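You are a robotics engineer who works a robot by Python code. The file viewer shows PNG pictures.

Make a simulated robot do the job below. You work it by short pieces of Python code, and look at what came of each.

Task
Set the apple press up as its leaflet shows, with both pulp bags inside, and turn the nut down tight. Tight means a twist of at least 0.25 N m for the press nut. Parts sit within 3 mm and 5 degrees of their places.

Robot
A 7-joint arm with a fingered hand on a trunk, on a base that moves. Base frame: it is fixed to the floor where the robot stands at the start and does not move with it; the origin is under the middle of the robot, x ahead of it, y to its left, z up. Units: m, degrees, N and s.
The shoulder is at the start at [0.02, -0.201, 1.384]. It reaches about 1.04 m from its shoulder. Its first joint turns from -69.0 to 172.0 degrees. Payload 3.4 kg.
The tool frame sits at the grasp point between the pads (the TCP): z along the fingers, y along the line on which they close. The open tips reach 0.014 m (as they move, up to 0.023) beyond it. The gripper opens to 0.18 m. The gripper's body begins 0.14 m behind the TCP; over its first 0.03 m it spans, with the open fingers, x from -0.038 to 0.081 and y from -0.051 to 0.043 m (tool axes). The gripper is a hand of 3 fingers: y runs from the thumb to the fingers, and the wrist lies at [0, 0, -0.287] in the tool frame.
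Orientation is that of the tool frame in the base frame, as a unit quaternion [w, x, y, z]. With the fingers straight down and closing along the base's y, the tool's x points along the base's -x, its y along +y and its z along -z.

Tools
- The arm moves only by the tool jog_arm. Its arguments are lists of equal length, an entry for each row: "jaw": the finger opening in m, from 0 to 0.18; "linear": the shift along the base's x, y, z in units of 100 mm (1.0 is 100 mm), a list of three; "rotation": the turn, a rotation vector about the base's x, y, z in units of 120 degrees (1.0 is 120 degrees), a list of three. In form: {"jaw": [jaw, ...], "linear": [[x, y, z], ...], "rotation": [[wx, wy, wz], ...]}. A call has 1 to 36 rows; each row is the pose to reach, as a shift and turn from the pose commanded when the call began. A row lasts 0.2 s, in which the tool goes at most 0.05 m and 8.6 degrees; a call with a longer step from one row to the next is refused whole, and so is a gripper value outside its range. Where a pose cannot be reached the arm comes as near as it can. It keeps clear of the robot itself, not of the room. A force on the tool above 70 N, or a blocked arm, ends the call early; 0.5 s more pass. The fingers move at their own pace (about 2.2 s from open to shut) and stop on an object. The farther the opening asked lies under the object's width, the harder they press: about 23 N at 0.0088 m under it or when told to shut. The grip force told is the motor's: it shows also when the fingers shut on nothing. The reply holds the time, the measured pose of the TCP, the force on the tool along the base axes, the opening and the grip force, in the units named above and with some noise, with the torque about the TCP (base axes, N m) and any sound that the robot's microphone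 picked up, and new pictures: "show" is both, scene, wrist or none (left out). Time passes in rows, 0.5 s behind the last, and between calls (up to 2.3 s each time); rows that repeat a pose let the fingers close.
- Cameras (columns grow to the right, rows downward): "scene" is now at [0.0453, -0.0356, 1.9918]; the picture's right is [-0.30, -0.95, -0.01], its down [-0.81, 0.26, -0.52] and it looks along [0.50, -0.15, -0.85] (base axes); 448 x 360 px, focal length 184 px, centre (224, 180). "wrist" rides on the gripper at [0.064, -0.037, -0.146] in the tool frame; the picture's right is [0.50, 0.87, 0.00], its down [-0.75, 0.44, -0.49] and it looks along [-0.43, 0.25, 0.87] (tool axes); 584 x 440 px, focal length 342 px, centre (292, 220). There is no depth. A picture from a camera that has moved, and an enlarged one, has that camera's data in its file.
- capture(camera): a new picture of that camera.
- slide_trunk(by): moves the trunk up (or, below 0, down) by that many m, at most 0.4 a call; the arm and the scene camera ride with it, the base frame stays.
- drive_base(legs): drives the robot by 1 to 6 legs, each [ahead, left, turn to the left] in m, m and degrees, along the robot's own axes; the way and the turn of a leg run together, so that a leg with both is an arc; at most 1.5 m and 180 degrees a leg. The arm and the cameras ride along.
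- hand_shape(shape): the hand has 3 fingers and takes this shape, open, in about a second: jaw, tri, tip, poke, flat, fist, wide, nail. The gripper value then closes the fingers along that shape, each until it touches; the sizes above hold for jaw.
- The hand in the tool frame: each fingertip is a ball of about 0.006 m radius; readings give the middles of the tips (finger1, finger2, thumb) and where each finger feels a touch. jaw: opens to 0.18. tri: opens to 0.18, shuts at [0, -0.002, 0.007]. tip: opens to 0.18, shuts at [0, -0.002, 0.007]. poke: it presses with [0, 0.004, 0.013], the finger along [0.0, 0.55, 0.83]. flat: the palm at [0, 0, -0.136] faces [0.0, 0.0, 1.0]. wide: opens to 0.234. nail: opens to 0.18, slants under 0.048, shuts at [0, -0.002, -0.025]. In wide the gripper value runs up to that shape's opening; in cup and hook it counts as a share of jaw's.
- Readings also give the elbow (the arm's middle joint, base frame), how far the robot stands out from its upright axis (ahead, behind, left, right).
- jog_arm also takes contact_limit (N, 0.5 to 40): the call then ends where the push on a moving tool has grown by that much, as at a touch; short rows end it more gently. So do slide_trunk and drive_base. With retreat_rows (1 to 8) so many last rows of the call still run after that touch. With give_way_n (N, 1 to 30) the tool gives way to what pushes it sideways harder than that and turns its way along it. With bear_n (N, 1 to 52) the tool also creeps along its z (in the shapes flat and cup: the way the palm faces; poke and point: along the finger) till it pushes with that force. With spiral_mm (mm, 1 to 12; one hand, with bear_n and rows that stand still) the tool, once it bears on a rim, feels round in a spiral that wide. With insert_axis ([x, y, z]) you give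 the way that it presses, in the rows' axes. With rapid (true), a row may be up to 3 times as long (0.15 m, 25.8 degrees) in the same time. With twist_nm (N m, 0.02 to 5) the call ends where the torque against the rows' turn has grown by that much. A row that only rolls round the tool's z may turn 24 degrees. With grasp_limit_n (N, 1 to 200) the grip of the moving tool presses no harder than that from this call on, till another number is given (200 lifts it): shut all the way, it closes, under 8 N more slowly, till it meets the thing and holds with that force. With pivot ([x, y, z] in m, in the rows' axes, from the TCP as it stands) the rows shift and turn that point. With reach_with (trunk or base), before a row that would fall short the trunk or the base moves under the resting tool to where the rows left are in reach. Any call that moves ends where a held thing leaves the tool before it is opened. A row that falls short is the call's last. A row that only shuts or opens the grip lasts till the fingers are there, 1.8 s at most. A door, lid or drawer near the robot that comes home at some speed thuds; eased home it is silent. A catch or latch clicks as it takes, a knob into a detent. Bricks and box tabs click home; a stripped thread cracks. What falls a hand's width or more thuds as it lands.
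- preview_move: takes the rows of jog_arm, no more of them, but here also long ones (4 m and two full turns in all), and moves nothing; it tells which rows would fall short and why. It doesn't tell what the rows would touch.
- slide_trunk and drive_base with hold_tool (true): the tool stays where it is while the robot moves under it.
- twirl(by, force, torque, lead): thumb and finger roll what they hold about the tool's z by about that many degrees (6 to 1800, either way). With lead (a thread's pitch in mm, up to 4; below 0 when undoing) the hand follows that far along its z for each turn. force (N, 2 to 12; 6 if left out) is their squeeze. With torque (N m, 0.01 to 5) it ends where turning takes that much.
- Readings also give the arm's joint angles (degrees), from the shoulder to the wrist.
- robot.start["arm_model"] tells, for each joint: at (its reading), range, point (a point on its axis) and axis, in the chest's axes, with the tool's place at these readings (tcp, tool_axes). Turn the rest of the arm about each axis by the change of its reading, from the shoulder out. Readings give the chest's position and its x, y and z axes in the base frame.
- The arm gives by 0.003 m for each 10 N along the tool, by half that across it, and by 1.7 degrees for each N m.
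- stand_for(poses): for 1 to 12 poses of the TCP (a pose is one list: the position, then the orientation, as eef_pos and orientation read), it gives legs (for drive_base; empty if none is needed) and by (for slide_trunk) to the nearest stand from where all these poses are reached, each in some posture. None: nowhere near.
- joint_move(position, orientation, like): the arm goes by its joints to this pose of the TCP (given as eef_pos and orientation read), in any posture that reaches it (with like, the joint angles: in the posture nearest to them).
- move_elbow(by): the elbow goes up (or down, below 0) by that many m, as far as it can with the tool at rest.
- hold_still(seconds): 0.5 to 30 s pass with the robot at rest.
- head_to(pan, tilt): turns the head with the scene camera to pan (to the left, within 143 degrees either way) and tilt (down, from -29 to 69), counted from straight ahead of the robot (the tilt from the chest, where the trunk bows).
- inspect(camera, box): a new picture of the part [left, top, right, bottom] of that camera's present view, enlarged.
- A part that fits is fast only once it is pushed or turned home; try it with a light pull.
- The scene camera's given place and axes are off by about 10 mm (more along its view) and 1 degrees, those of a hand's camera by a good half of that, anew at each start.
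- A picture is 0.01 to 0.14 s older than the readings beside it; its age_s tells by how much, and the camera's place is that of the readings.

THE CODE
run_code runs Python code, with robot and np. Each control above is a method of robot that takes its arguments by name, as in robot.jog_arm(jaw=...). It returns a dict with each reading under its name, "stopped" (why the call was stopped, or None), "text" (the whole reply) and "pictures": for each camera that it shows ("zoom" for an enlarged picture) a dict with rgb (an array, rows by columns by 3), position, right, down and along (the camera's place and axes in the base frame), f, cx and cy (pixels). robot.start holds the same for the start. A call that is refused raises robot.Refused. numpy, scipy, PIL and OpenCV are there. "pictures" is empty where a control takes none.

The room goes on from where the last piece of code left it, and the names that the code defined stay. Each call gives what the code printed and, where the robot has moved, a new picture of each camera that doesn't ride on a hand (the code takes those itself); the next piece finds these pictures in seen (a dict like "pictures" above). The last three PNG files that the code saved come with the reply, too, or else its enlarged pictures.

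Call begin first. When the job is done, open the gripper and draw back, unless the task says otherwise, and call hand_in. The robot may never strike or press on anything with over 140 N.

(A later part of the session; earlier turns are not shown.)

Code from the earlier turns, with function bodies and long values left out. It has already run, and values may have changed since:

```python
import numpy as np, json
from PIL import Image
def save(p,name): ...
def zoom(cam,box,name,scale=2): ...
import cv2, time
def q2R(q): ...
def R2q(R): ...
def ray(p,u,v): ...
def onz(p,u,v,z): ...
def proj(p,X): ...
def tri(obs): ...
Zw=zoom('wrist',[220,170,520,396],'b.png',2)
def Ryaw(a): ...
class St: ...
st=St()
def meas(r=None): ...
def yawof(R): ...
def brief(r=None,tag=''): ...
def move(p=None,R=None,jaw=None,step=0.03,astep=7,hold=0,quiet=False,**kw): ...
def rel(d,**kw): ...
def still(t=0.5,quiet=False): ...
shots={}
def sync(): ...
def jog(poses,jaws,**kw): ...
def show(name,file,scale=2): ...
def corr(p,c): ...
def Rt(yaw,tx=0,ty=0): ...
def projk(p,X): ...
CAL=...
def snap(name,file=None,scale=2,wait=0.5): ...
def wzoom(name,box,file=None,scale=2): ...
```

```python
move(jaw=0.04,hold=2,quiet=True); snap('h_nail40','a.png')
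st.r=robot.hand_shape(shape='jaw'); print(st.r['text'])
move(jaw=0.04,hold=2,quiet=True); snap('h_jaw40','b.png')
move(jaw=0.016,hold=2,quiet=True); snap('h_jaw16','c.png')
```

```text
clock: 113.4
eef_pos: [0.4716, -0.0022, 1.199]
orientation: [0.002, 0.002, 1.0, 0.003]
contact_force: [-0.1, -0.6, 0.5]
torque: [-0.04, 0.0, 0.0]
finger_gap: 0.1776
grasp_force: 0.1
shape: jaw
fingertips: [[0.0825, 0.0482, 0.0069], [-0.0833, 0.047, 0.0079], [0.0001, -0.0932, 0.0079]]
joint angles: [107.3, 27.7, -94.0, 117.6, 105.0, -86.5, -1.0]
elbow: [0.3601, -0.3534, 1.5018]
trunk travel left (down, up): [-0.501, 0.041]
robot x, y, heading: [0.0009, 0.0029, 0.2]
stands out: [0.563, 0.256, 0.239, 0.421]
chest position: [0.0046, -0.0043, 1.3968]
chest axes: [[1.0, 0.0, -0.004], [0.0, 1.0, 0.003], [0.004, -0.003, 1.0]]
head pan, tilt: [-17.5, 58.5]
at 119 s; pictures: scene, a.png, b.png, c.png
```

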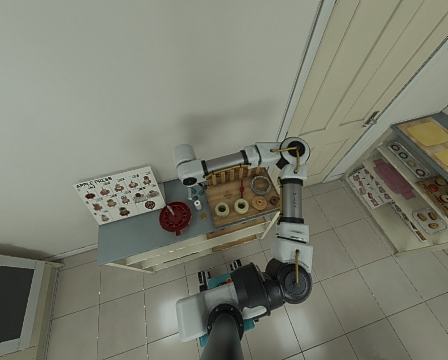

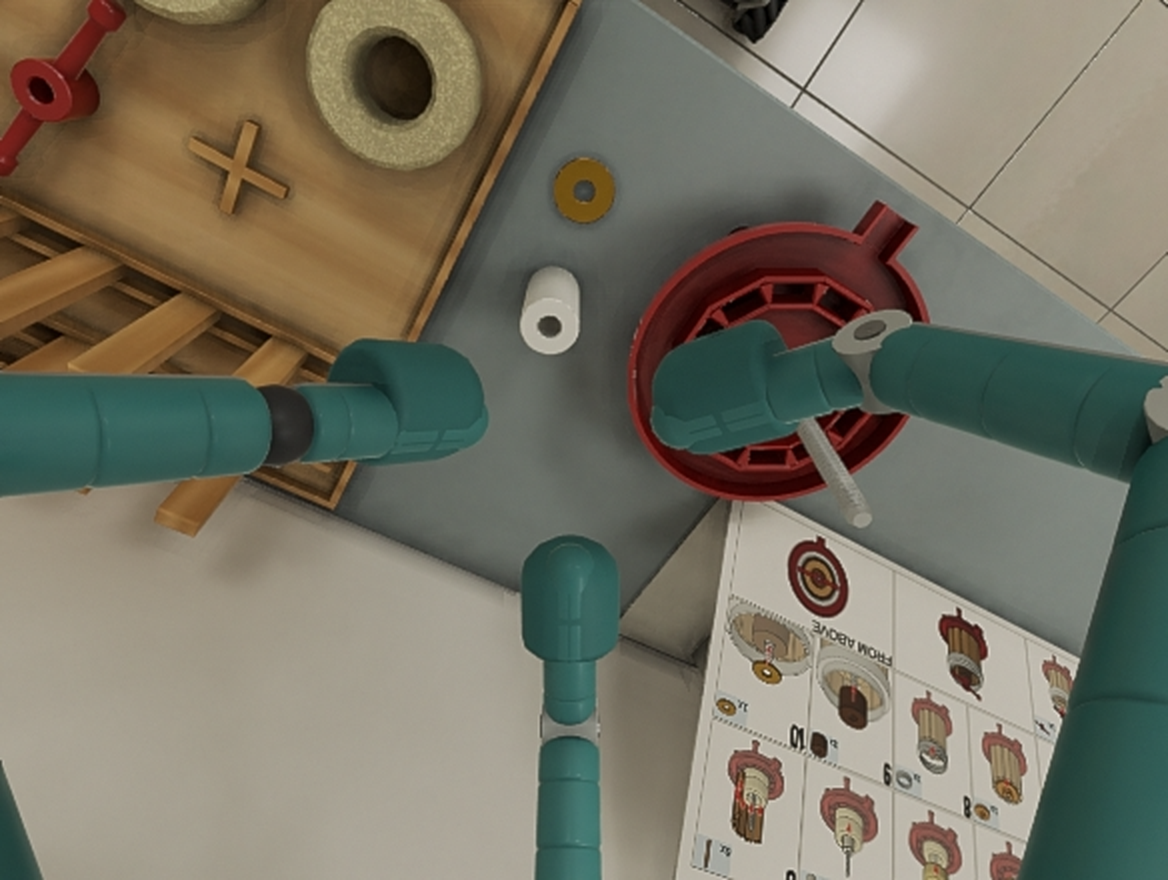

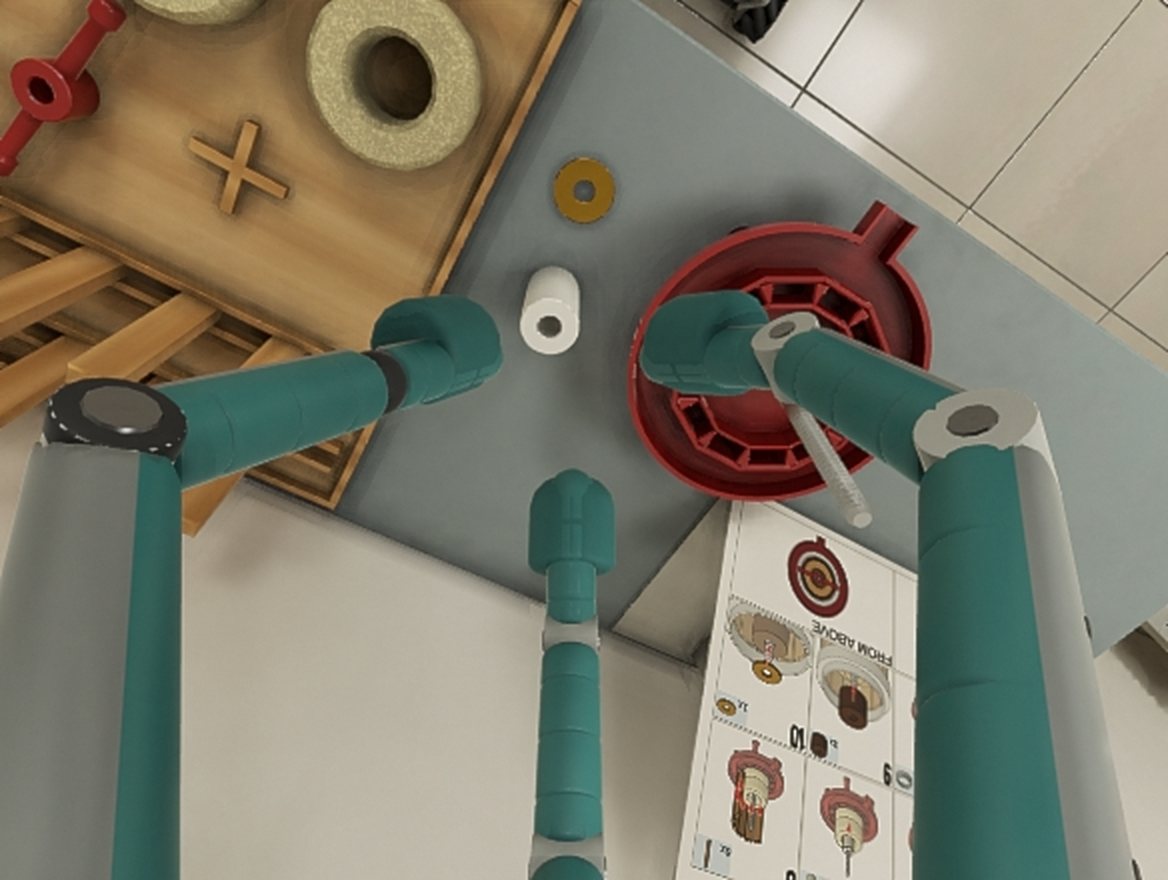

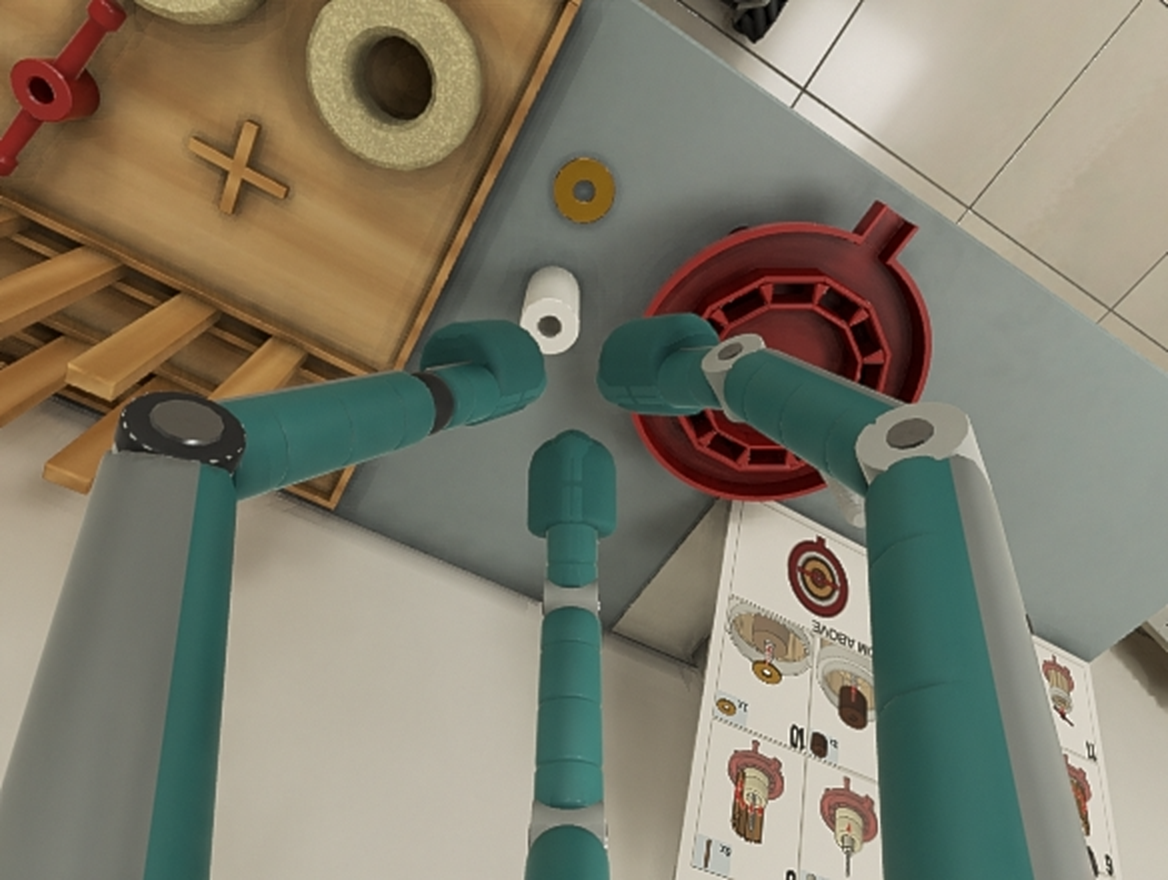

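```python
S=shots
def T(*obs):
    X,e=tri([(S[n],u/2,v/2) for n,u,v in obs]); print(X,e); return X
print('spindle top'); T(('p1z',604,808),('p2z',681,391),('p3z',498,302),('p4z',566,374),('l1',341,234))
def toolray(p,u,v):
    P,R=p['tcp']; o,d=ray(p,u,v); return R.inv().apply(o-P),R.inv().apply(d)
def on_thumb(n,u,v):
    o,d=toolray(S[n],u/2,v/2); return o-d*o[0]/d[0]
for n,uv in (('h_jaw40',[(387,380),(120,445),(480,350),(425,365)]),('h_jaw16',[(435,397),(182,455),(525,370)]),('h_nail40',[(288,422),(465,420)]),('t1',[(130,262),(0,410)])):
    print(n,[on_thumb(n,*q) for q in uv])
def ortho(p,c,z,half,res=0.0002):
    n=int(2*half/res); g=(np.arange(n)+0.5)*res-half
    # picture: up=+x, left=+y
    X=c[0]-g[:,None]+0*g[None,:]; Y=c[1]-g[None,:]+0*g[:,None]
    uv=proj(p,np.stack([X,Y,np.full_like(X,z)],-1)).astype(np.float32)-0.5
    return cv2.remap(p['rgb'],uv[...,0],uv[...,1],cv2.INTER_CUBIC)
for z in (0.94,0.945,0.95):
    print(z,[onz(S[n],u/2,v/2,z)[:2] for n,u,v in (('p1z',574,432),)])
# corner of ring nearest to spout side, outer top vertices
T(('p1z',858,385),('p3z',764,197),('p4z',303,112))
T(('p1z',790,258),('p3z',771,55),('p4z',312,246))
```

```text
spindle top
[0.4981 0.1661 1.0929] [[-1.8, -0.8], [1.6, -2.2], [0.8, -0.9], [-1.5, -3.3], [-0.9, 2.2]]
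h_jaw40 [array([ 0.    , -0.0413, -0.0189]), array([ 0.    , -0.0668, -0.0676]), array([ 0.    , -0.0252,  0.017 ]), array([ 0.    , -0.0358, -0.0049])]
h_jaw16 [array([ 0.    , -0.031 , -0.0162]), array([ 0.    , -0.06  , -0.0645]), array([ 0.    , -0.0121,  0.0193])]
h_nail40 [array([ 0.    , -0.0516, -0.0468]), array([ 0.    , -0.0235, -0.0196])]
t1 [array([ 0.    , -0.092 , -0.0217]), array([ 0.    , -0.0811, -0.0696])]
0.94 [array([0.4948, 0.1636])]
0.945 [array([0.4939, 0.1615])]
0.95 [array([0.493 , 0.1595])]
[0.4341 0.1544 0.9889] [[-22.8, -12.7], [-2.3, 27.3], [-3.3, 5.4]]
[0.4444 0.1256 0.9781] [[-43.6, -2.4], [7.2, 30.8], [-9.8, -3.8]]
at 119 s; pictures: none, as the robot has not moved
```

```python
C=np.array([0.4981,0.1661])
from scipy import ndimage as ndi
def ringmask(half,res,r0,r1):
    n=int(2*half/res); g=(np.arange(n)+0.5)*res-half; rr=np.hypot(g[:,None],g[None,:]); return (rr>r0)&(rr<r1)
m=ringmask(0.08,0.0004,0.048,0.068)
for z in np.arange(0.935,0.96,0.002):
    ims=[ortho(S[n],C,z,0.08,0.0004)[...,0].astype(float) for n in('p1z','p3','p4','p2')]
    ims=[(i[m]-i[m].mean())/i[m].std() for i in ims]
    print(round(z,3),[round(float((ims[a]*ims[b]).mean()),2) for a,b in((0,1),(0,2),(1,2),(0,3))])
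```

```text
0.935 [0.56, 0.09, 0.04, 0.28]
0.937 [0.68, 0.16, 0.12, 0.34]
0.939 [0.78, 0.24, 0.21, 0.41]
0.941 [0.85, 0.35, 0.32, 0.49]
0.943 [0.84, 0.46, 0.45, 0.56]
0.945 [0.76, 0.55, 0.59, 0.62]
0.947 [0.65, 0.58, 0.73, 0.66]
0.949 [0.52, 0.5, 0.83, 0.67]
0.951 [0.4, 0.37, 0.87, 0.65]
0.953 [0.3, 0.23, 0.81, 0.61]
0.955 [0.22, 0.12, 0.68, 0.56]
0.957 [0.15, 0.03, 0.51, 0.5]
0.959 [0.1, -0.03, 0.34, 0.43]
at 119 s; pictures: none, as the robot has not moved
```

```python
def gridim(im,half,res,step=0.01,gain=1.0):
    im=np.clip(im.astype(float)*gain,0,255).astype(np.uint8).copy(); n=im.shape[0]
    for k in np.arange(-int(half/step),int(half/step)+1):
        i=int(round((k*step+half)/res))
        for j in np.arange(-int(half/step),int(half/step)+1):
            cv2.drawMarker(im,(i,int(round((j*step+half)/res))),(0,255,255) if (k==0 or j==0) else (0,255,0),cv2.MARKER_CROSS,5,1)
    return im
for n,f in (('p1z','a.png'),('p3z','b.png'),('p4z','c.png')):
    Image.fromarray(gridim(ortho(S[n],C,0.947,0.08,0.00016),0.08,0.00016,gain=1.5)).save(f)
```

```text
at 119 s; pictures: a.png, b.png, c.png
```

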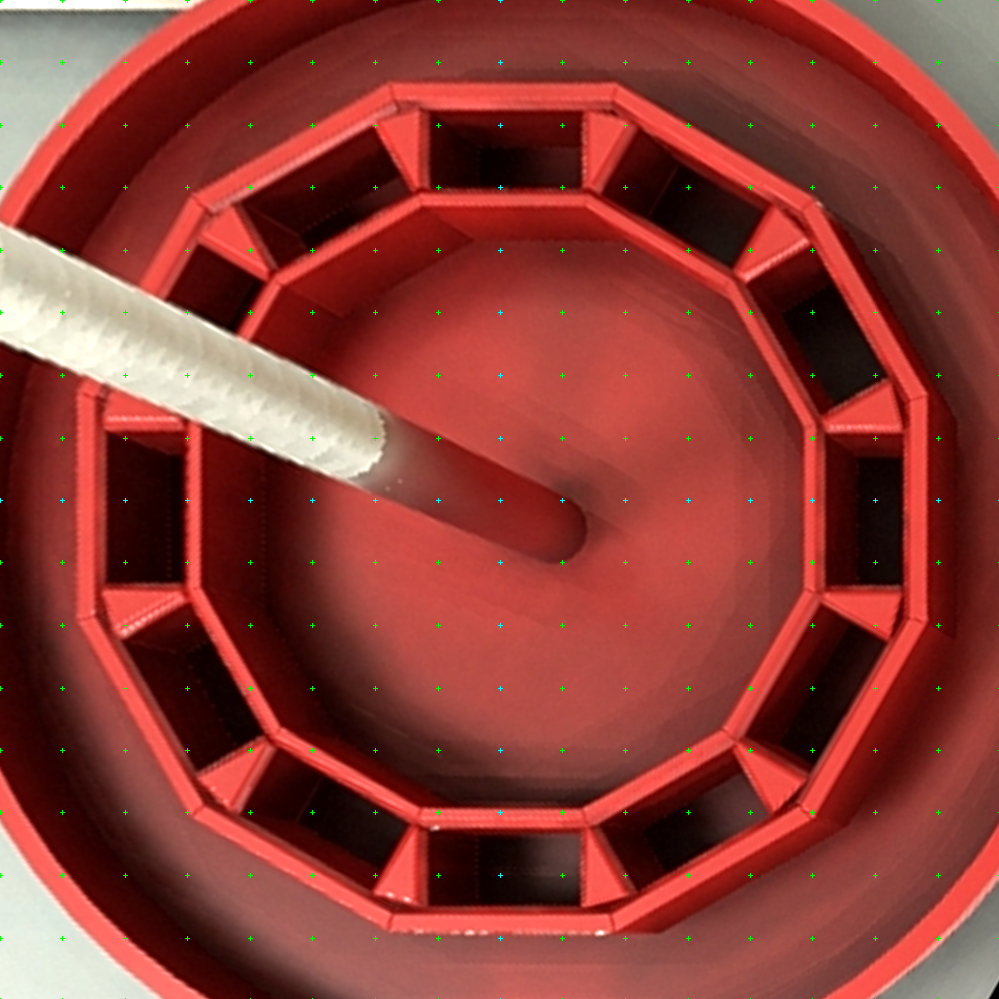

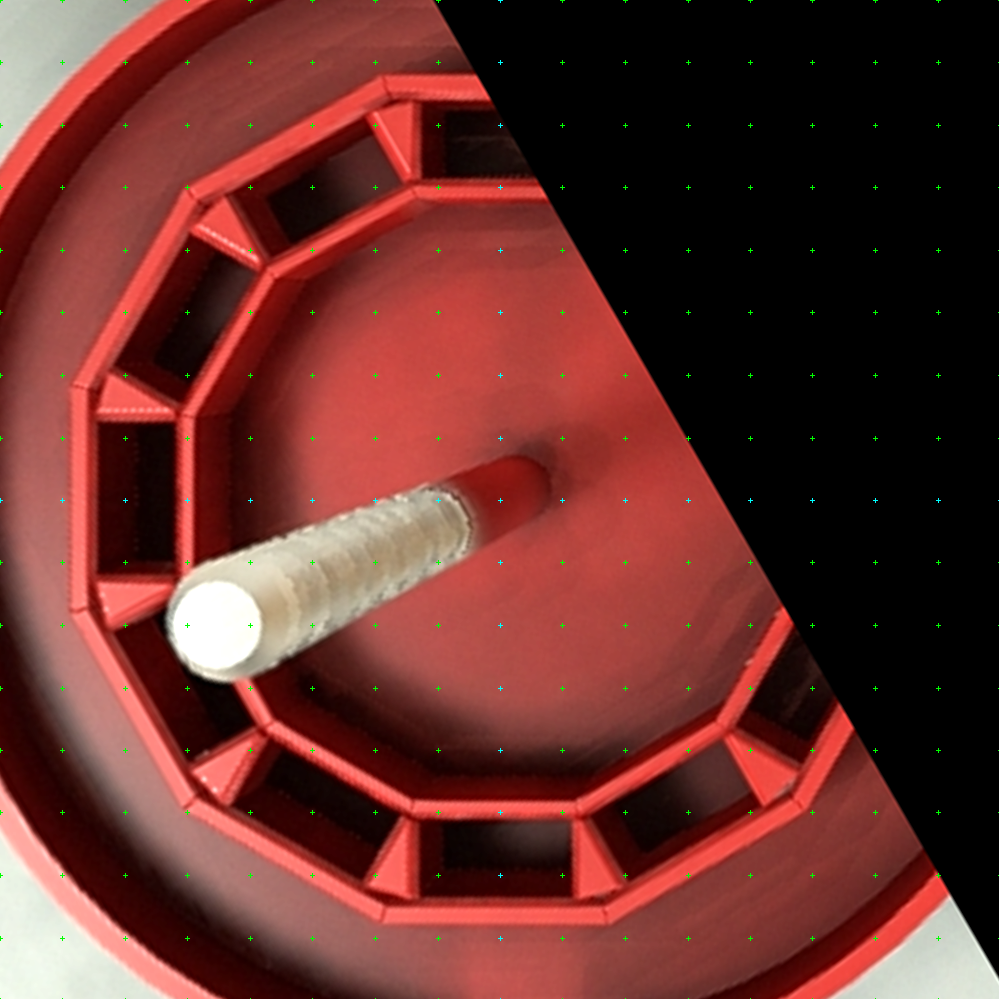

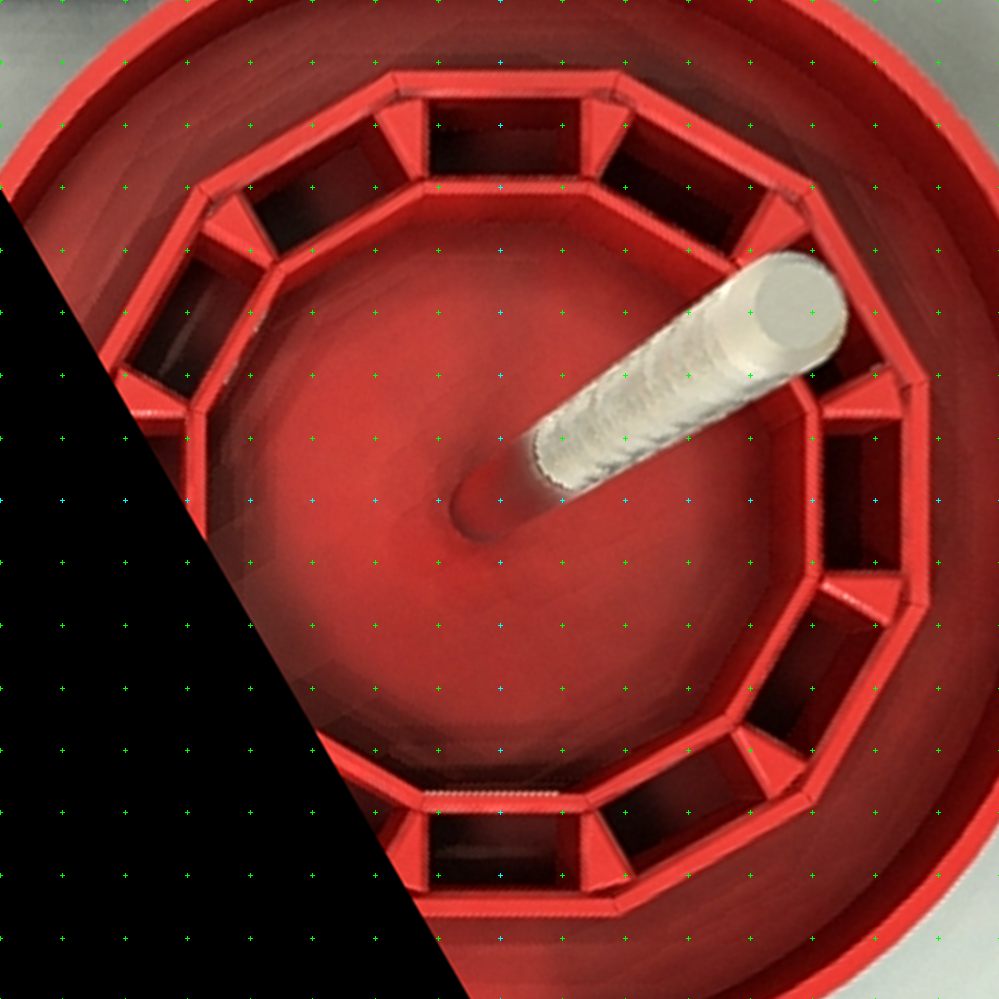

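```python
print('front-left stave top'); T(('t1',709,622),('t2',524,640),('t8',747,749),('t9',477,577),('t10',312,592),('t3',162,432))
print('back-left stave top'); T(('t1',651,683),('t2',465,718),('t9',429,654),('t10',203,645))
move([0.5,-0.15,1.16],-30,jaw=0.18,quiet=True)
move([0.6,-0.2,1.12],-30); snap('s1','a.png')
move([0.6,-0.37,1.12],-30); snap('s2','b.png')
```

```text
front-left stave top
[ 0.6665 -0.1234  1.0144] [[-1.2, -2.2], [-1.1, -0.5], [-0.4, 1.2], [1.3, 1.0], [0.5, 0.4], [0.3, 2.2]]
back-left stave top
[ 0.7346 -0.1244  1.0172] [[-0.9, 0.0], [0.4, -1.2], [0.8, 1.6], [1.0, -0.5]]
 p [ 0.5998 -0.2026  1.1209] yaw -29.9 z [ 0.004  0.007 -1.   ] F [-0.3, 0.5, -1.0] T [0.02, -0.01, 0.01] gap 0.1787 g 0.1 | stop: None
     joints allow a turn about the tool's z of: [190.0, -160.0]
 p [ 0.601  -0.37    1.1178] yaw -29.9 z [ 0.003  0.01  -1.   ] F [0.6, 1.4, -1.4] T [0.01, 0.03, 0.0] gap 0.1787 g 0.1 | stop: None
     joints allow a turn about the tool's z of: [190.0, -150.0]
at 125 s; pictures: scene, a.png, b.png
```

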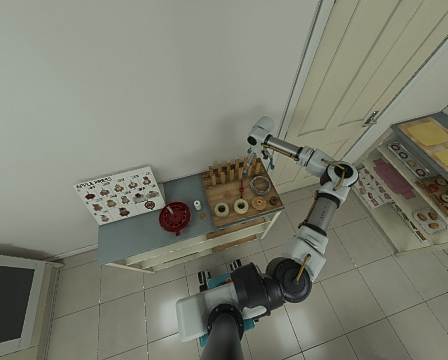

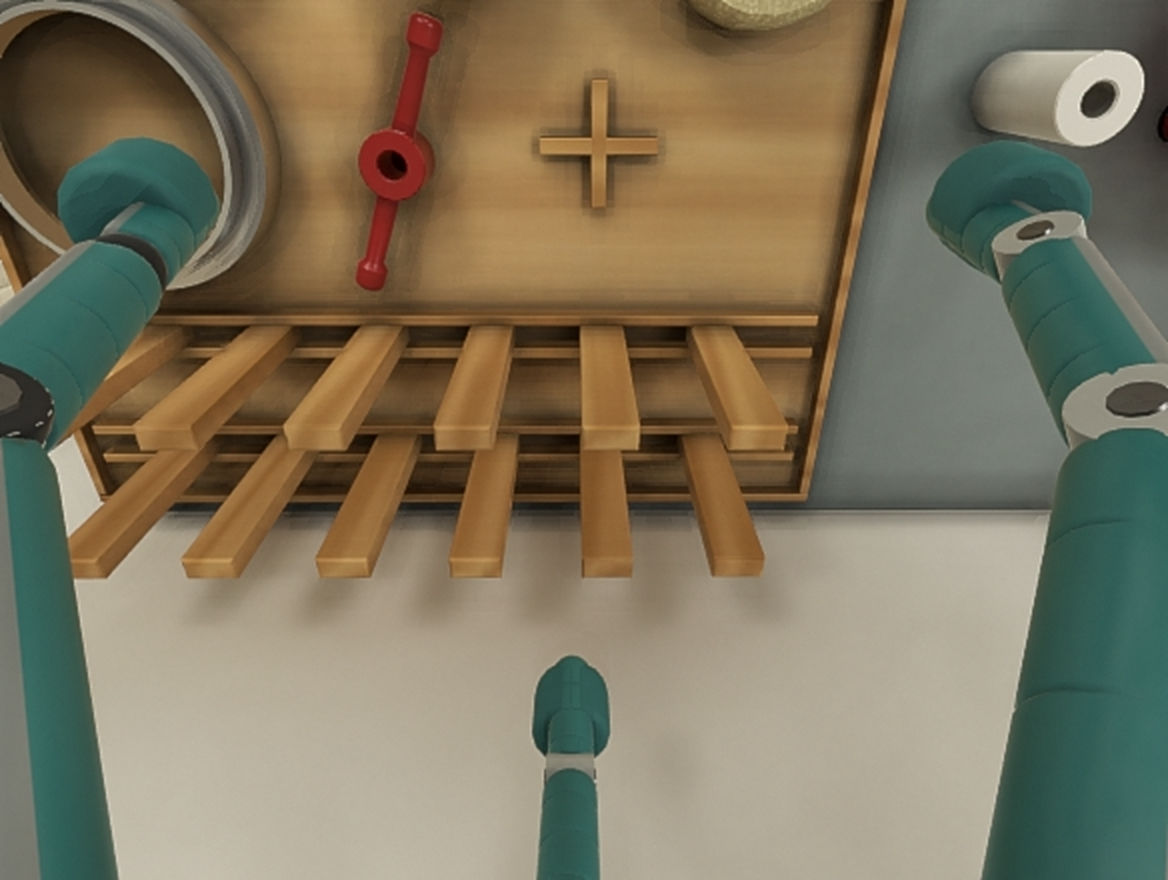

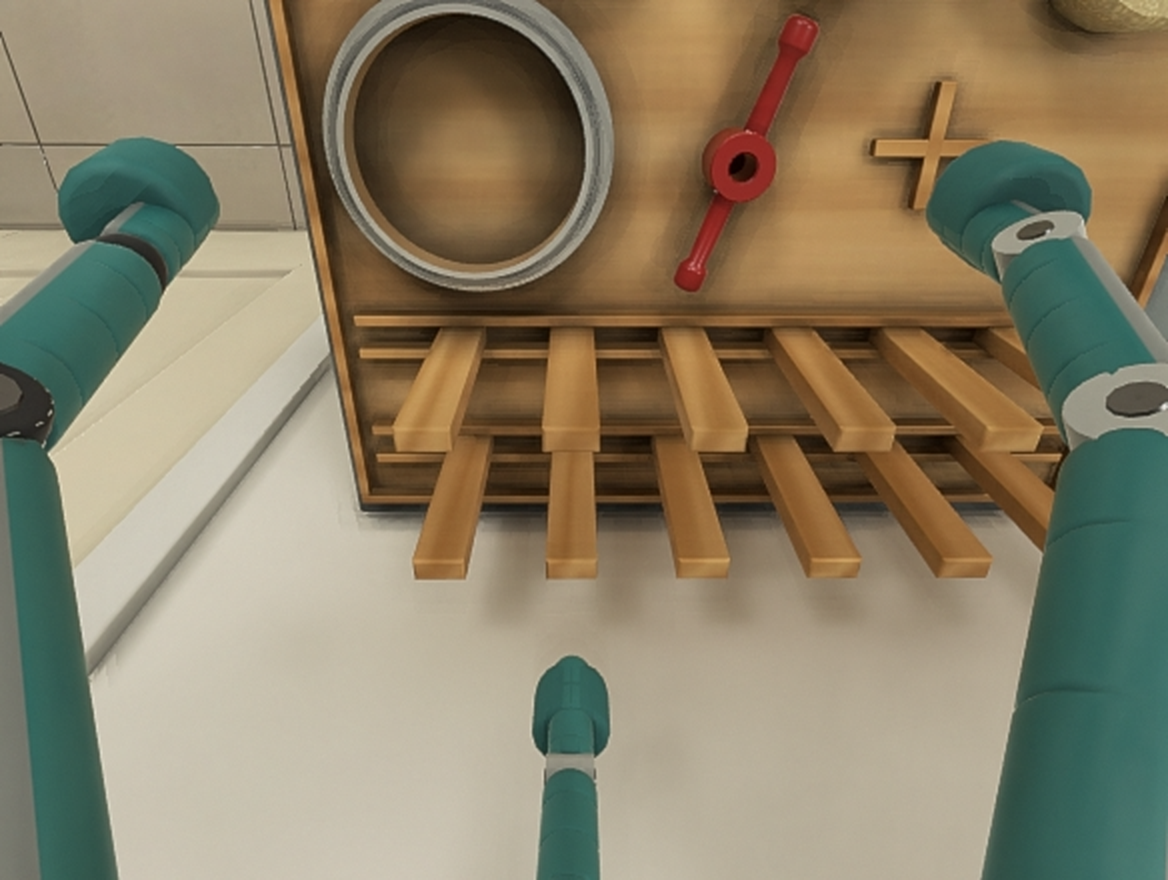

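```python
def Z(n,u,v,z): return onz(S[n],u/2,v/2,z)
print('table back edge',Z('s1',930,508,0.878),Z('s2',400,510,0.878),Z('t8',900,805,0.878))
print('floor/wall',Z('s2',330,352,0),Z('s2',150,231,0),Z('t6',430,628,0),Z('t7',850,590,0))
print('stave corner tri')
for a,b in (((135,449),(549,451)),((185,449),(599,451)),((285,449),(696,451)),((335,449),(746,451)),((436,449),(843,451)),((490,449),(893,451)),((183,577),(676,577)),((236,577),(728,577)),((318,577),(808,577)),((370,577),(859,577))):
    T(('s1',*a),('s2',*b))
def ortho2(n,x0,x1,y0,y1,z,res=0.0004,step=0.01):
    p=S[n]; xs=np.arange(x1,x0,-res)-res/2; ys=np.arange(y1,y0,-res)-res/2
    X,Y=np.meshgrid(xs,ys,indexing='ij'); uv=proj(p,np.stack([X,Y,np.full_like(X,z)],-1)).astype(np.float32)-0.5
    im=cv2.remap(p['rgb'],uv[...,0],uv[...,1],cv2.INTER_CUBIC)
    for x in np.arange(np.ceil(x0/step),x1/step)*step:
        i=int(round((x1-x)/res-0.5))
        cv2.putText(im,'%.0f'%(x*1000),(0,i+4),0,0.35,(0,255,255))
        for y in np.arange(np.ceil(y0/step),y1/step)*step:
            cv2.drawMarker(im,(int(round((y1-y)/res-0.5)),i),(0,255,0),cv2.MARKER_CROSS,3,1)
    for y in np.arange(np.ceil(y0/step/2),y1/step/2)*step*2: cv2.putText(im,'%.0f'%(y*1000),(int((y1-y)/res)-12,10),0,0.35,(0,255,255))
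    return im
Image.fromarray(np.vstack([ortho2(n,0.64,0.76,-0.48,-0.09,1.016,0.00033) for n in('s1','s2')])).save('a.png')
```

```text
table back edge [0.7989 0.0477 0.878 ] [ 0.7997 -0.4898  0.878 ] [0.7995 0.0195 0.878 ]
floor/wall [ 1.045 -0.854  0.   ] [ 0.8111 -1.1348  0.    ] [ 0.8105 -1.4057  0.    ] [ 0.7977 -1.4077  0.    ]
stave corner tri
[ 0.6643 -0.3792  1.0253] [[-0.0, 1.0], [0.0, -1.0]]
[ 0.6643 -0.3589  1.0254] [[-0.0, 1.0], [0.0, -1.0]]
[ 0.6652 -0.319   1.0241] [[-0.0, 1.0], [0.0, -1.0]]
[ 0.6651 -0.2985  1.0242] [[-0.0, 1.0], [0.0, -1.0]]
[ 0.6664 -0.2576  1.0222] [[-0.0, 1.0], [-0.0, -1.0]]
[ 0.6678 -0.2356  1.02  ] [[-0.0, 1.0], [-0.0, -1.0]]
[ 0.6791 -0.3341  1.0858] [[-0.1, 0.6], [-0.0, -0.6]]
[ 0.6794 -0.3163  1.0856] [[-0.1, 0.6], [-0.0, -0.6]]
[ 0.68   -0.2885  1.0851] [[-0.0, 0.6], [-0.0, -0.6]]
[ 0.6802 -0.2708  1.0848] [[-0.0, 0.6], [-0.0, -0.6]]
at 125 s; pictures: a.png
```

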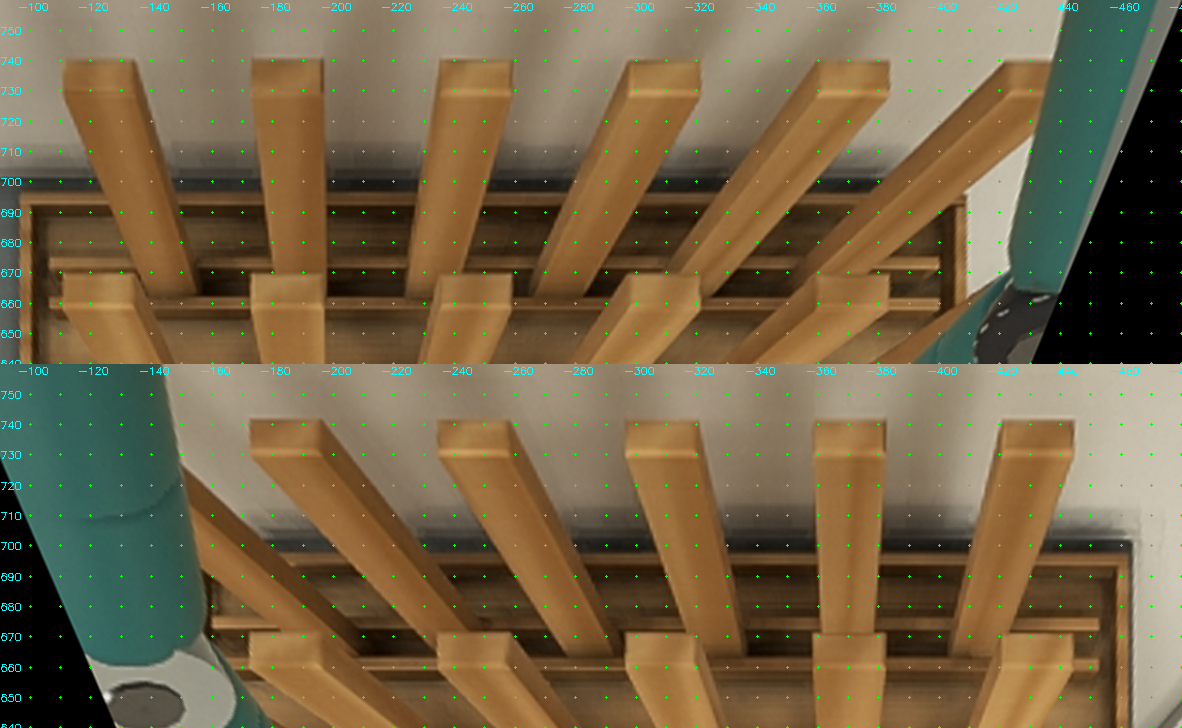

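```python
from scipy.optimize import minimize
def gradimg(p,s=0.8):
    if 'g' not in p:
        im=p['rgb'].astype(float)
        p['g']=(np.stack([ndi.gaussian_filter(im[...,c],s,order=(0,1)) for c in range(3)],-1),np.stack([ndi.gaussian_filter(im[...,c],s,order=(1,0)) for c in range(3)],-1))
        r_,g_,b_=im[...,0],im[...,1],im[...,2]
        p['hand']=ndi.binary_dilation(ndi.binary_opening((g_>1.45*r_)&(b_>1.3*r_)&(g_>25),iterations=1),iterations=4)
    return p['g']
def edge_score(p,pts,tang,per=False):
    gx,gy=gradimg(p); uv=proj(p,pts); t=proj(p,pts+tang*1e-4)-uv; t/=np.linalg.norm(t,axis=1)[:,None]+1e-12
    H,W=p['rgb'].shape[:2]; ok=(uv[:,0]>2)&(uv[:,0]<W-2)&(uv[:,1]>2)&(uv[:,1]<H-2)
    co=[uv[:,1]-0.5,uv[:,0]-0.5]
    ok&=ndi.map_coordinates(p['hand'].astype(np.uint8),co,order=0)==0
    v=np.zeros(len(uv))
    for c in range(3):
        v+=(ndi.map_coordinates(gx[...,c],co,order=1)*t[:,1]-ndi.map_coordinates(gy[...,c],co,order=1)*t[:,0])**2
    v=np.sqrt(np.sqrt(v))*ok
    return (v,ok) if per else v.mean()
TH=np.linspace(0,2*np.pi,120,endpoint=False); CU=np.stack([np.cos(TH),np.sin(TH),0*TH],1); CT=np.stack([-np.sin(TH),np.cos(TH),0*TH],1)
def circ(c,r): return np.array(c)+r*CU
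def fitcirc(views,c,r,fixz=False,span=0.002,n=25):
    def f(x):
        cc=np.array([x[0],x[1],c[2] if fixz else x[2]]); return -sum(edge_score(S[v],circ(cc,x[3]),CT) for v in views)
    best=None; rng=np.random.default_rng(0); x0=np.r_[c,r]
    cand=[x0+rng.uniform(-span,span,4)*(i>0) for i in range(150)]; cand.sort(key=f)
    for x in cand[:3]:
        s=minimize(f,x,method='Nelder-Mead',options=dict(initial_simplex=np.vstack([x,x+0.0007*np.eye(4)]),xatol=2e-5,fatol=1e-3))
        if best is None or s.fun<best.fun: best=s
    x=best.x.copy()
    if fixz:x[2]=c[2]
    return x
def overlay(n,curves,file=None,scale=2,box=None):
    p=S[n]; im=np.array(Image.fromarray(p['rgb']).resize((584*scale,440*scale),Image.LANCZOS))
    for cv in curves:
        for u,v in proj(p,cv)*scale:
            if abs(u)<5000 and abs(v)<5000: cv2.circle(im,(int(u),int(v)),1,(0,255,255),-1)
    if box: im=im[box[1]*scale:box[3]*scale,box[0]*scale:box[2]*scale]
    if file: Image.fromarray(im).save(file)
    return im
T(('t1',724,197),('t2',523,125),('t3',630,128),('t4',673,222),('t5',658,277),('t6',489,273),('t7',557,323),('t8',494,275),('t10',621,178))
T(('t1',871,323),('t2',717,283),('t3',598,365),('t4',461,314),('t5',423,235),('t6',646,67),('t7',504,62),('t8',734,301),('t10',698,402))
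T(('t1',370,207),('t6',508,572),('t7',803,518),('t8',182,481),('s2',465,139))
V=['t1','t2','t3','t4','t5','t6','t7','t8','t9','t10']
P={}
P['sleeve']=fitcirc(V+['p1','p4z','p2z'],[0.5396,0.0196,0.9477],0.016)
P['washer']=fitcirc(V+['p1','p4z'],[0.4706,0.0043,0.8811],0.019)
P['hub']=fitcirc(V,[0.444,-0.3638,0.9185],0.02)
P['plate']=fitcirc(V,[0.444,-0.3638,0.9],0.047,span=0.004)
P['block']=fitcirc(V,[0.429,-0.458,0.9231],0.027,span=0.003)
P['nut']=fitcirc(V+['s1','s2'],[0.5711,-0.2886,0.9138],0.015)
for k,v in P.items(): print(k,v)
```

```text
[ 0.4517 -0.2437  0.922 ] [[0.4, 0.4], [-0.9, 0.7], [0.2, -0.3], [2.3, 0.5], [1.1, 1.0], [-0.2, -1.1], [0.6, -1.5], [0.2, 0.2], [-0.4, 1.2]]
[ 0.4666 -0.1181  0.9246] [[-0.4, -0.9], [-0.3, -0.4], [-0.4, 1.1], [-0.1, 0.9], [0.4, 1.3], [1.6, -0.8], [1.1, 0.9], [-1.3, 1.6], [1.0, 0.5]]
[ 0.5636 -0.4215  0.9177] [[2.1, 1.4], [-2.1, -0.6], [-0.4, 0.6], [0.4, -0.7], [-1.5, 4.5]]
sleeve [0.5393 0.0188 0.9494 0.018 ]
washer [0.4705 0.0036 0.8837 0.0193]
hub [ 0.4442 -0.363   0.9197  0.0197]
plate [ 0.4442 -0.3628  0.9044  0.0466]
block [ 0.4297 -0.4559  0.9261  0.0255]
nut [ 0.5707 -0.2884  0.9154  0.0157]
at 125 s; pictures: none, as the robot has not moved
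```

```python
P['sleevehole']=fitcirc(V+['p1','p4z','p2z'],P['sleeve'][:3],0.007,True,span=0.001)
P['washerhole']=fitcirc(['p4z','t8','p1','t10'],P['washer'][:3],0.007,True,span=0.001)
P['hubhole']=fitcirc(V,P['hub'][:3],0.007,True,span=0.001)
P['blockhole']=fitcirc(V,P['block'][:3],0.007,True,span=0.001)
P['nuthole']=fitcirc(V+['s1','s2'],P['nut'][:3],0.0065,True,span=0.001)
P['bag2']=fitcirc(V,[0.4517,-0.2437,0.918],0.044,span=0.003)
P['bag1']=fitcirc(V,[0.4666,-0.1181,0.918],0.044,span=0.003)
P['bag1h']=fitcirc(V,[0.4666,-0.1181,0.923],0.023,span=0.003)
P['hoopi']=fitcirc(V+['s1','s2'],[0.5636,-0.4215,0.918],0.057,span=0.003)
P['hoopo']=fitcirc(V+['s1','s2'],[0.5636,-0.4215,0.905],0.069,span=0.003)
for k,v in P.items(): print(k,v)
cur=[circ(v[:3],v[3])[::2] for v in P.values()]
overlay('t7',cur,'a.png',3,[200,0,480,330]); overlay('t8',cur,'b.png',2)
S['W0z']=corr(Zw,CAL); overlay('W0z',cur,'c.png',2)
```

```text
sleeve [0.5393 0.0188 0.9494 0.018 ]
washer [0.4705 0.0036 0.8837 0.0193]
hub [ 0.4442 -0.363   0.9197  0.0197]
plate [ 0.4442 -0.3628  0.9044  0.0466]
block [ 0.4297 -0.4559  0.9261  0.0255]
nut [ 0.5707 -0.2884  0.9154  0.0157]
sleevehole [0.5392 0.0188 0.9494 0.0069]
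washerhole [0.4705 0.0038 0.8837 0.0069]
hubhole [ 0.4439 -0.3634  0.9197  0.007 ]
blockhole [ 0.4293 -0.4562  0.9261  0.0068]
nuthole [ 0.5707 -0.2881  0.9154  0.0064]
bag2 [ 0.4542 -0.2438  0.9203  0.046 ]
bag1 [ 0.4675 -0.1203  0.9224  0.046 ]
bag1h [ 0.4678 -0.1206  0.9228  0.0216]
hoopi [ 0.564  -0.4197  0.9242  0.0555]
hoopo [ 0.5641 -0.4198  0.9109  0.0695]
at 125 s; pictures: a.png, b.png, c.png
```

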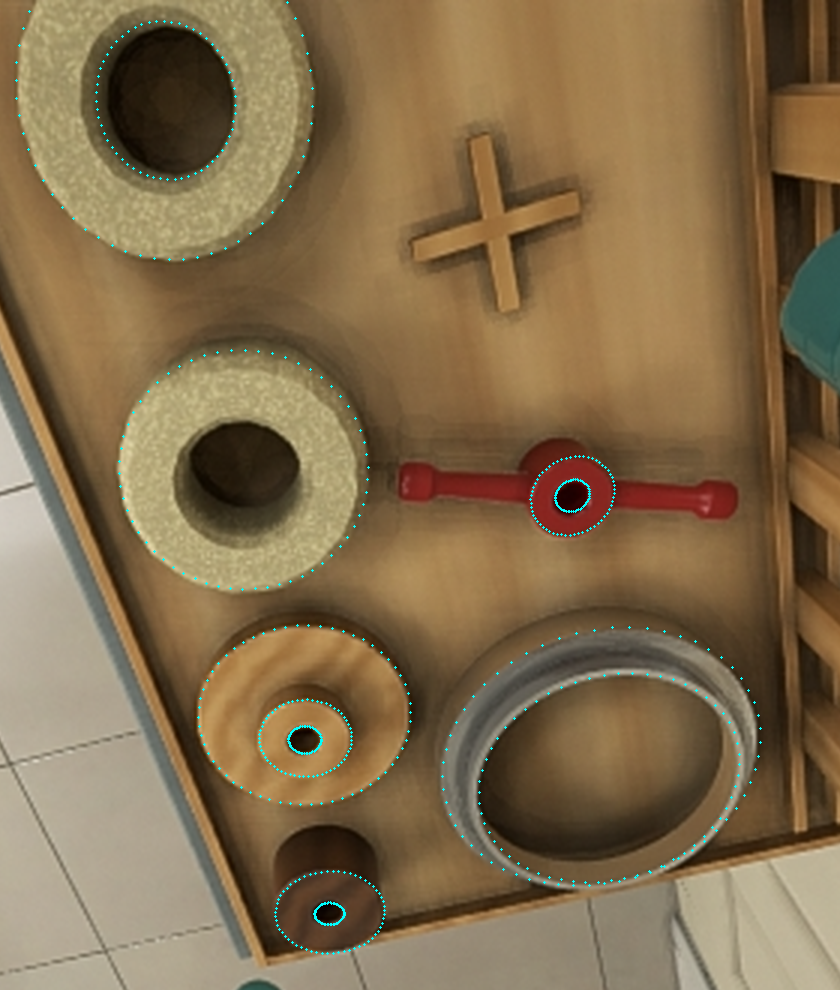

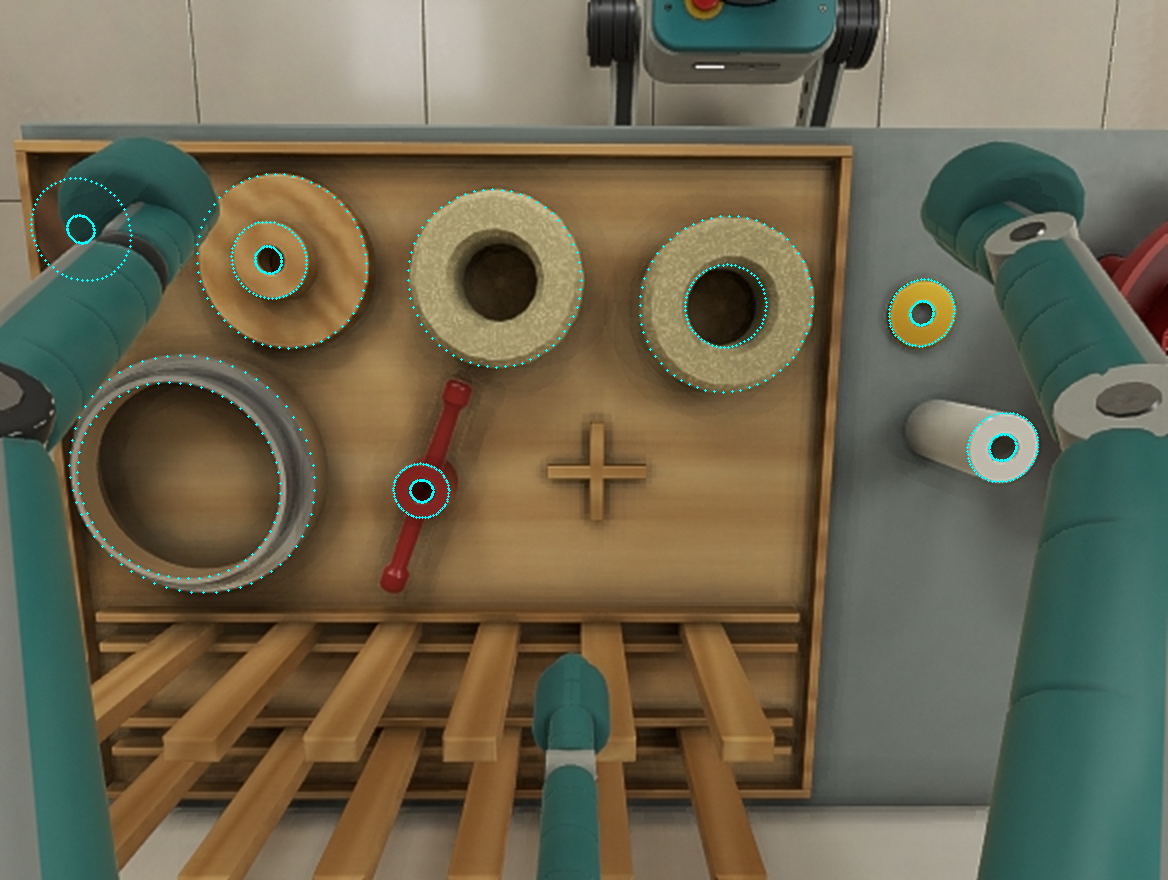

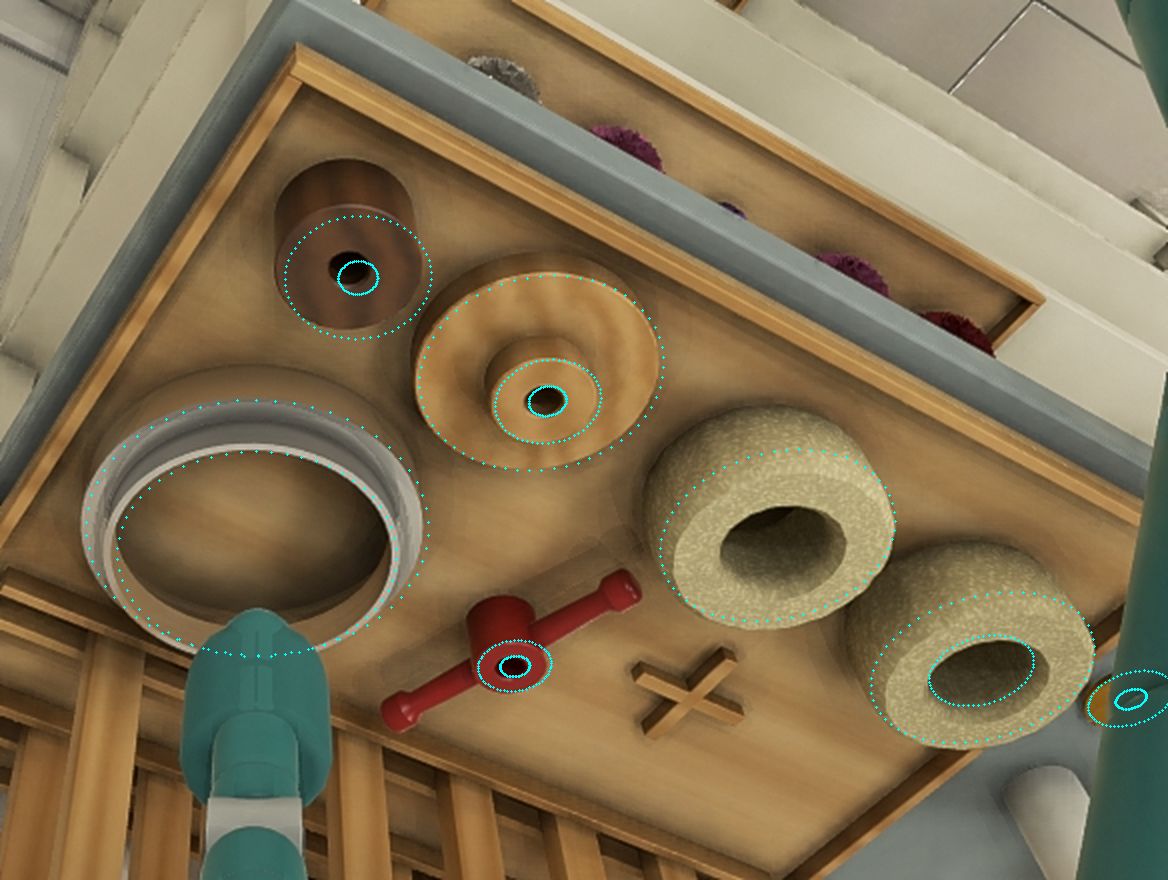

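```python
def settle(p,R=None,n=2,tol=0.0004,quiet=False,**kw):
    p=np.array(p,float); R=st.R if R is None else (Ryaw(R) if np.isscalar(R) else R)
    for i in range(n):
        sync(); e=np.linalg.norm(p-st.p); a=np.degrees((R*st.R.inv()).magnitude())
        if e<tol and a<0.15: break
        r=move(p,R,quiet=True,**kw)
        if r['stopped']: return r
    still(0.5,quiet); return st.r
move([0.62,-0.1,1.13],0,jaw=0.04,quiet=True); move([0.64,0.03,1.1],0,quiet=True); move([0.65,0.05,0.92],quiet=True)
settle([0.65,0.05,0.915],0)
r=move([0.65,0.05,0.88],step=0.002,contact_limit=3); print(r['text']); still()
rel([0,0,0.03])
```

```text
p [0.6501 0.0494 0.9159] yaw -0.1 z [ 0.  0. -1.] F [0.05, 0.16, -0.12] T [-0.01, 0.01, 0.02] gap 0.0396 g 0.1 | stop: None
 p [0.6517 0.0487 0.8949] yaw -0.1 z [-0.    -0.002 -1.   ] F [-0.1, 1.0, 1.7] T [-0.03, -0.06, 0.01] gap 0.0401 g 0.1 | stop: stopped in row 15: the force on the tool changed by as much as was asked; the commanded pose now lies on the row's line, as far along as the tool got
     touch: [-, [-0.0234, 0.0131, 0.0142], [-0.0015, -0.0279, 0.0142]] / joints allow a turn about the tool's z of: [200.0, -140.0] / stopped in row 15: the force on the tool changed by as much as was asked; the commanded pose now lies on the row's line, as far along as the tool got
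clock: 138.0
eef_pos: [0.6517, 0.0487, 0.8949]
orientation: [0.0, 0.001, 1.0, -0.001]
contact_force: [-0.1, 1.0, 1.7]
torque: [-0.03, -0.06, 0.01]
finger_gap: 0.0401
grasp_force: 0.1
shape: jaw
fingertips: [[0.0235, 0.0132, 0.0077], [-0.023, 0.0137, 0.0074], [-0.0003, -0.0257, 0.0074]]
touch: [-, [-0.0234, 0.0131, 0.0142], [-0.0015, -0.0279, 0.0142]]
joint angles: [77.4, 2.4, -105.6, 59.8, 86.5, -70.0, -30.0]
elbow: [0.3943, -0.1863, 1.3114]
joints allow a turn about the tool's z of: [200.0, -140.0]
trunk travel left (down, up): [-0.507, 0.036]
robot x, y, heading: [0.0008, 0.0029, 0.2]
stands out: [0.719, 0.256, 0.239, 0.271]
chest position: [0.0064, -0.0027, 1.4007]
chest axes: [[1.0, 0.0, -0.0044], [0.0, 1.0, 0.0017], [0.0044, -0.0017, 1.0]]
head pan, tilt: [-17.5, 58.5]
stopped in row 15: the force on the tool changed by as much as was asked; the commanded pose now lies on the row's line, as far along as the tool got
 p [0.6513 0.0488 0.8953] yaw -0.1 z [ 0.  0. -1.] F [0.19, -0.06, 1.66] T [0.03, -0.04, 0.0] gap 0.0405 g 0.0 | stop: None
     touch: [-, [-0.0222, 0.0128, 0.0149], -]
 p [0.6498 0.0495 0.9242] yaw -0.1 z [ 0.  0. -1.] F [0.6, -0.1, -0.2] T [0.01, 0.0, -0.01] gap 0.0394 g 0.0 | stop: None
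     joints allow a turn about the tool's z of: [200.0, -140.0]
at 140 s; pictures: scene
```

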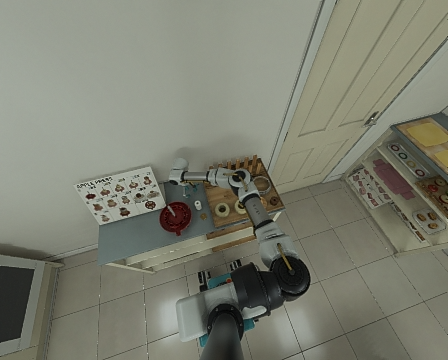

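```python
def brief(r=None,tag=''):
    r=r or st.r; p,R=meas(r); z=R.apply([0,0,1])
    print(tag,'p',p,'yaw %.1f'%yawof(R),'z',np.round(z[:2],3),'F',r.get('mean force',r['contact_force']),'T',r['torque'],'gap',r['finger_gap'],'g',r['grasp_force'],'| stop:',(r['stopped'] or '')[:60])
    extra=[l[:260] for l in r['text'].split('\n') if l.split(':')[0] not in ('clock','eef_pos','orientation','contact_force','mean force','torque','finger_gap','grasp_force','shape','fingertips','joint angles','elbow','trunk travel left (down, up)','robot x, y, heading','stands out','chest position','chest axes','head pan, tilt',"joints allow a turn about the tool's z of") and 'the force on the tool changed by as much' not in l]
    if extra: print('    ',' / '.join(extra))
move([0.63,0.04,1.1],quiet=True); move([0.4675,-0.1203,1.08],60,jaw=0.115,quiet=True)
settle([0.4675,-0.1203,0.97],60); snap('b1')
x=fitcirc(['b1'],P['bag1'][:3],0.046,True); print(x)
overlay('b1',[circ(P['bag1'][:3],0.046)],'a.png')
```

```text
p [ 0.4668 -0.1198  0.9711] yaw 59.7 z [ 0.004 -0.002] F [0.17, -0.02, -0.34] T [0.01, -0.02, 0.0] gap 0.1148 g 0.0 | stop: 
[ 0.4675 -0.1204  0.9224  0.0461]
at 148 s; pictures: scene, a.png
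```

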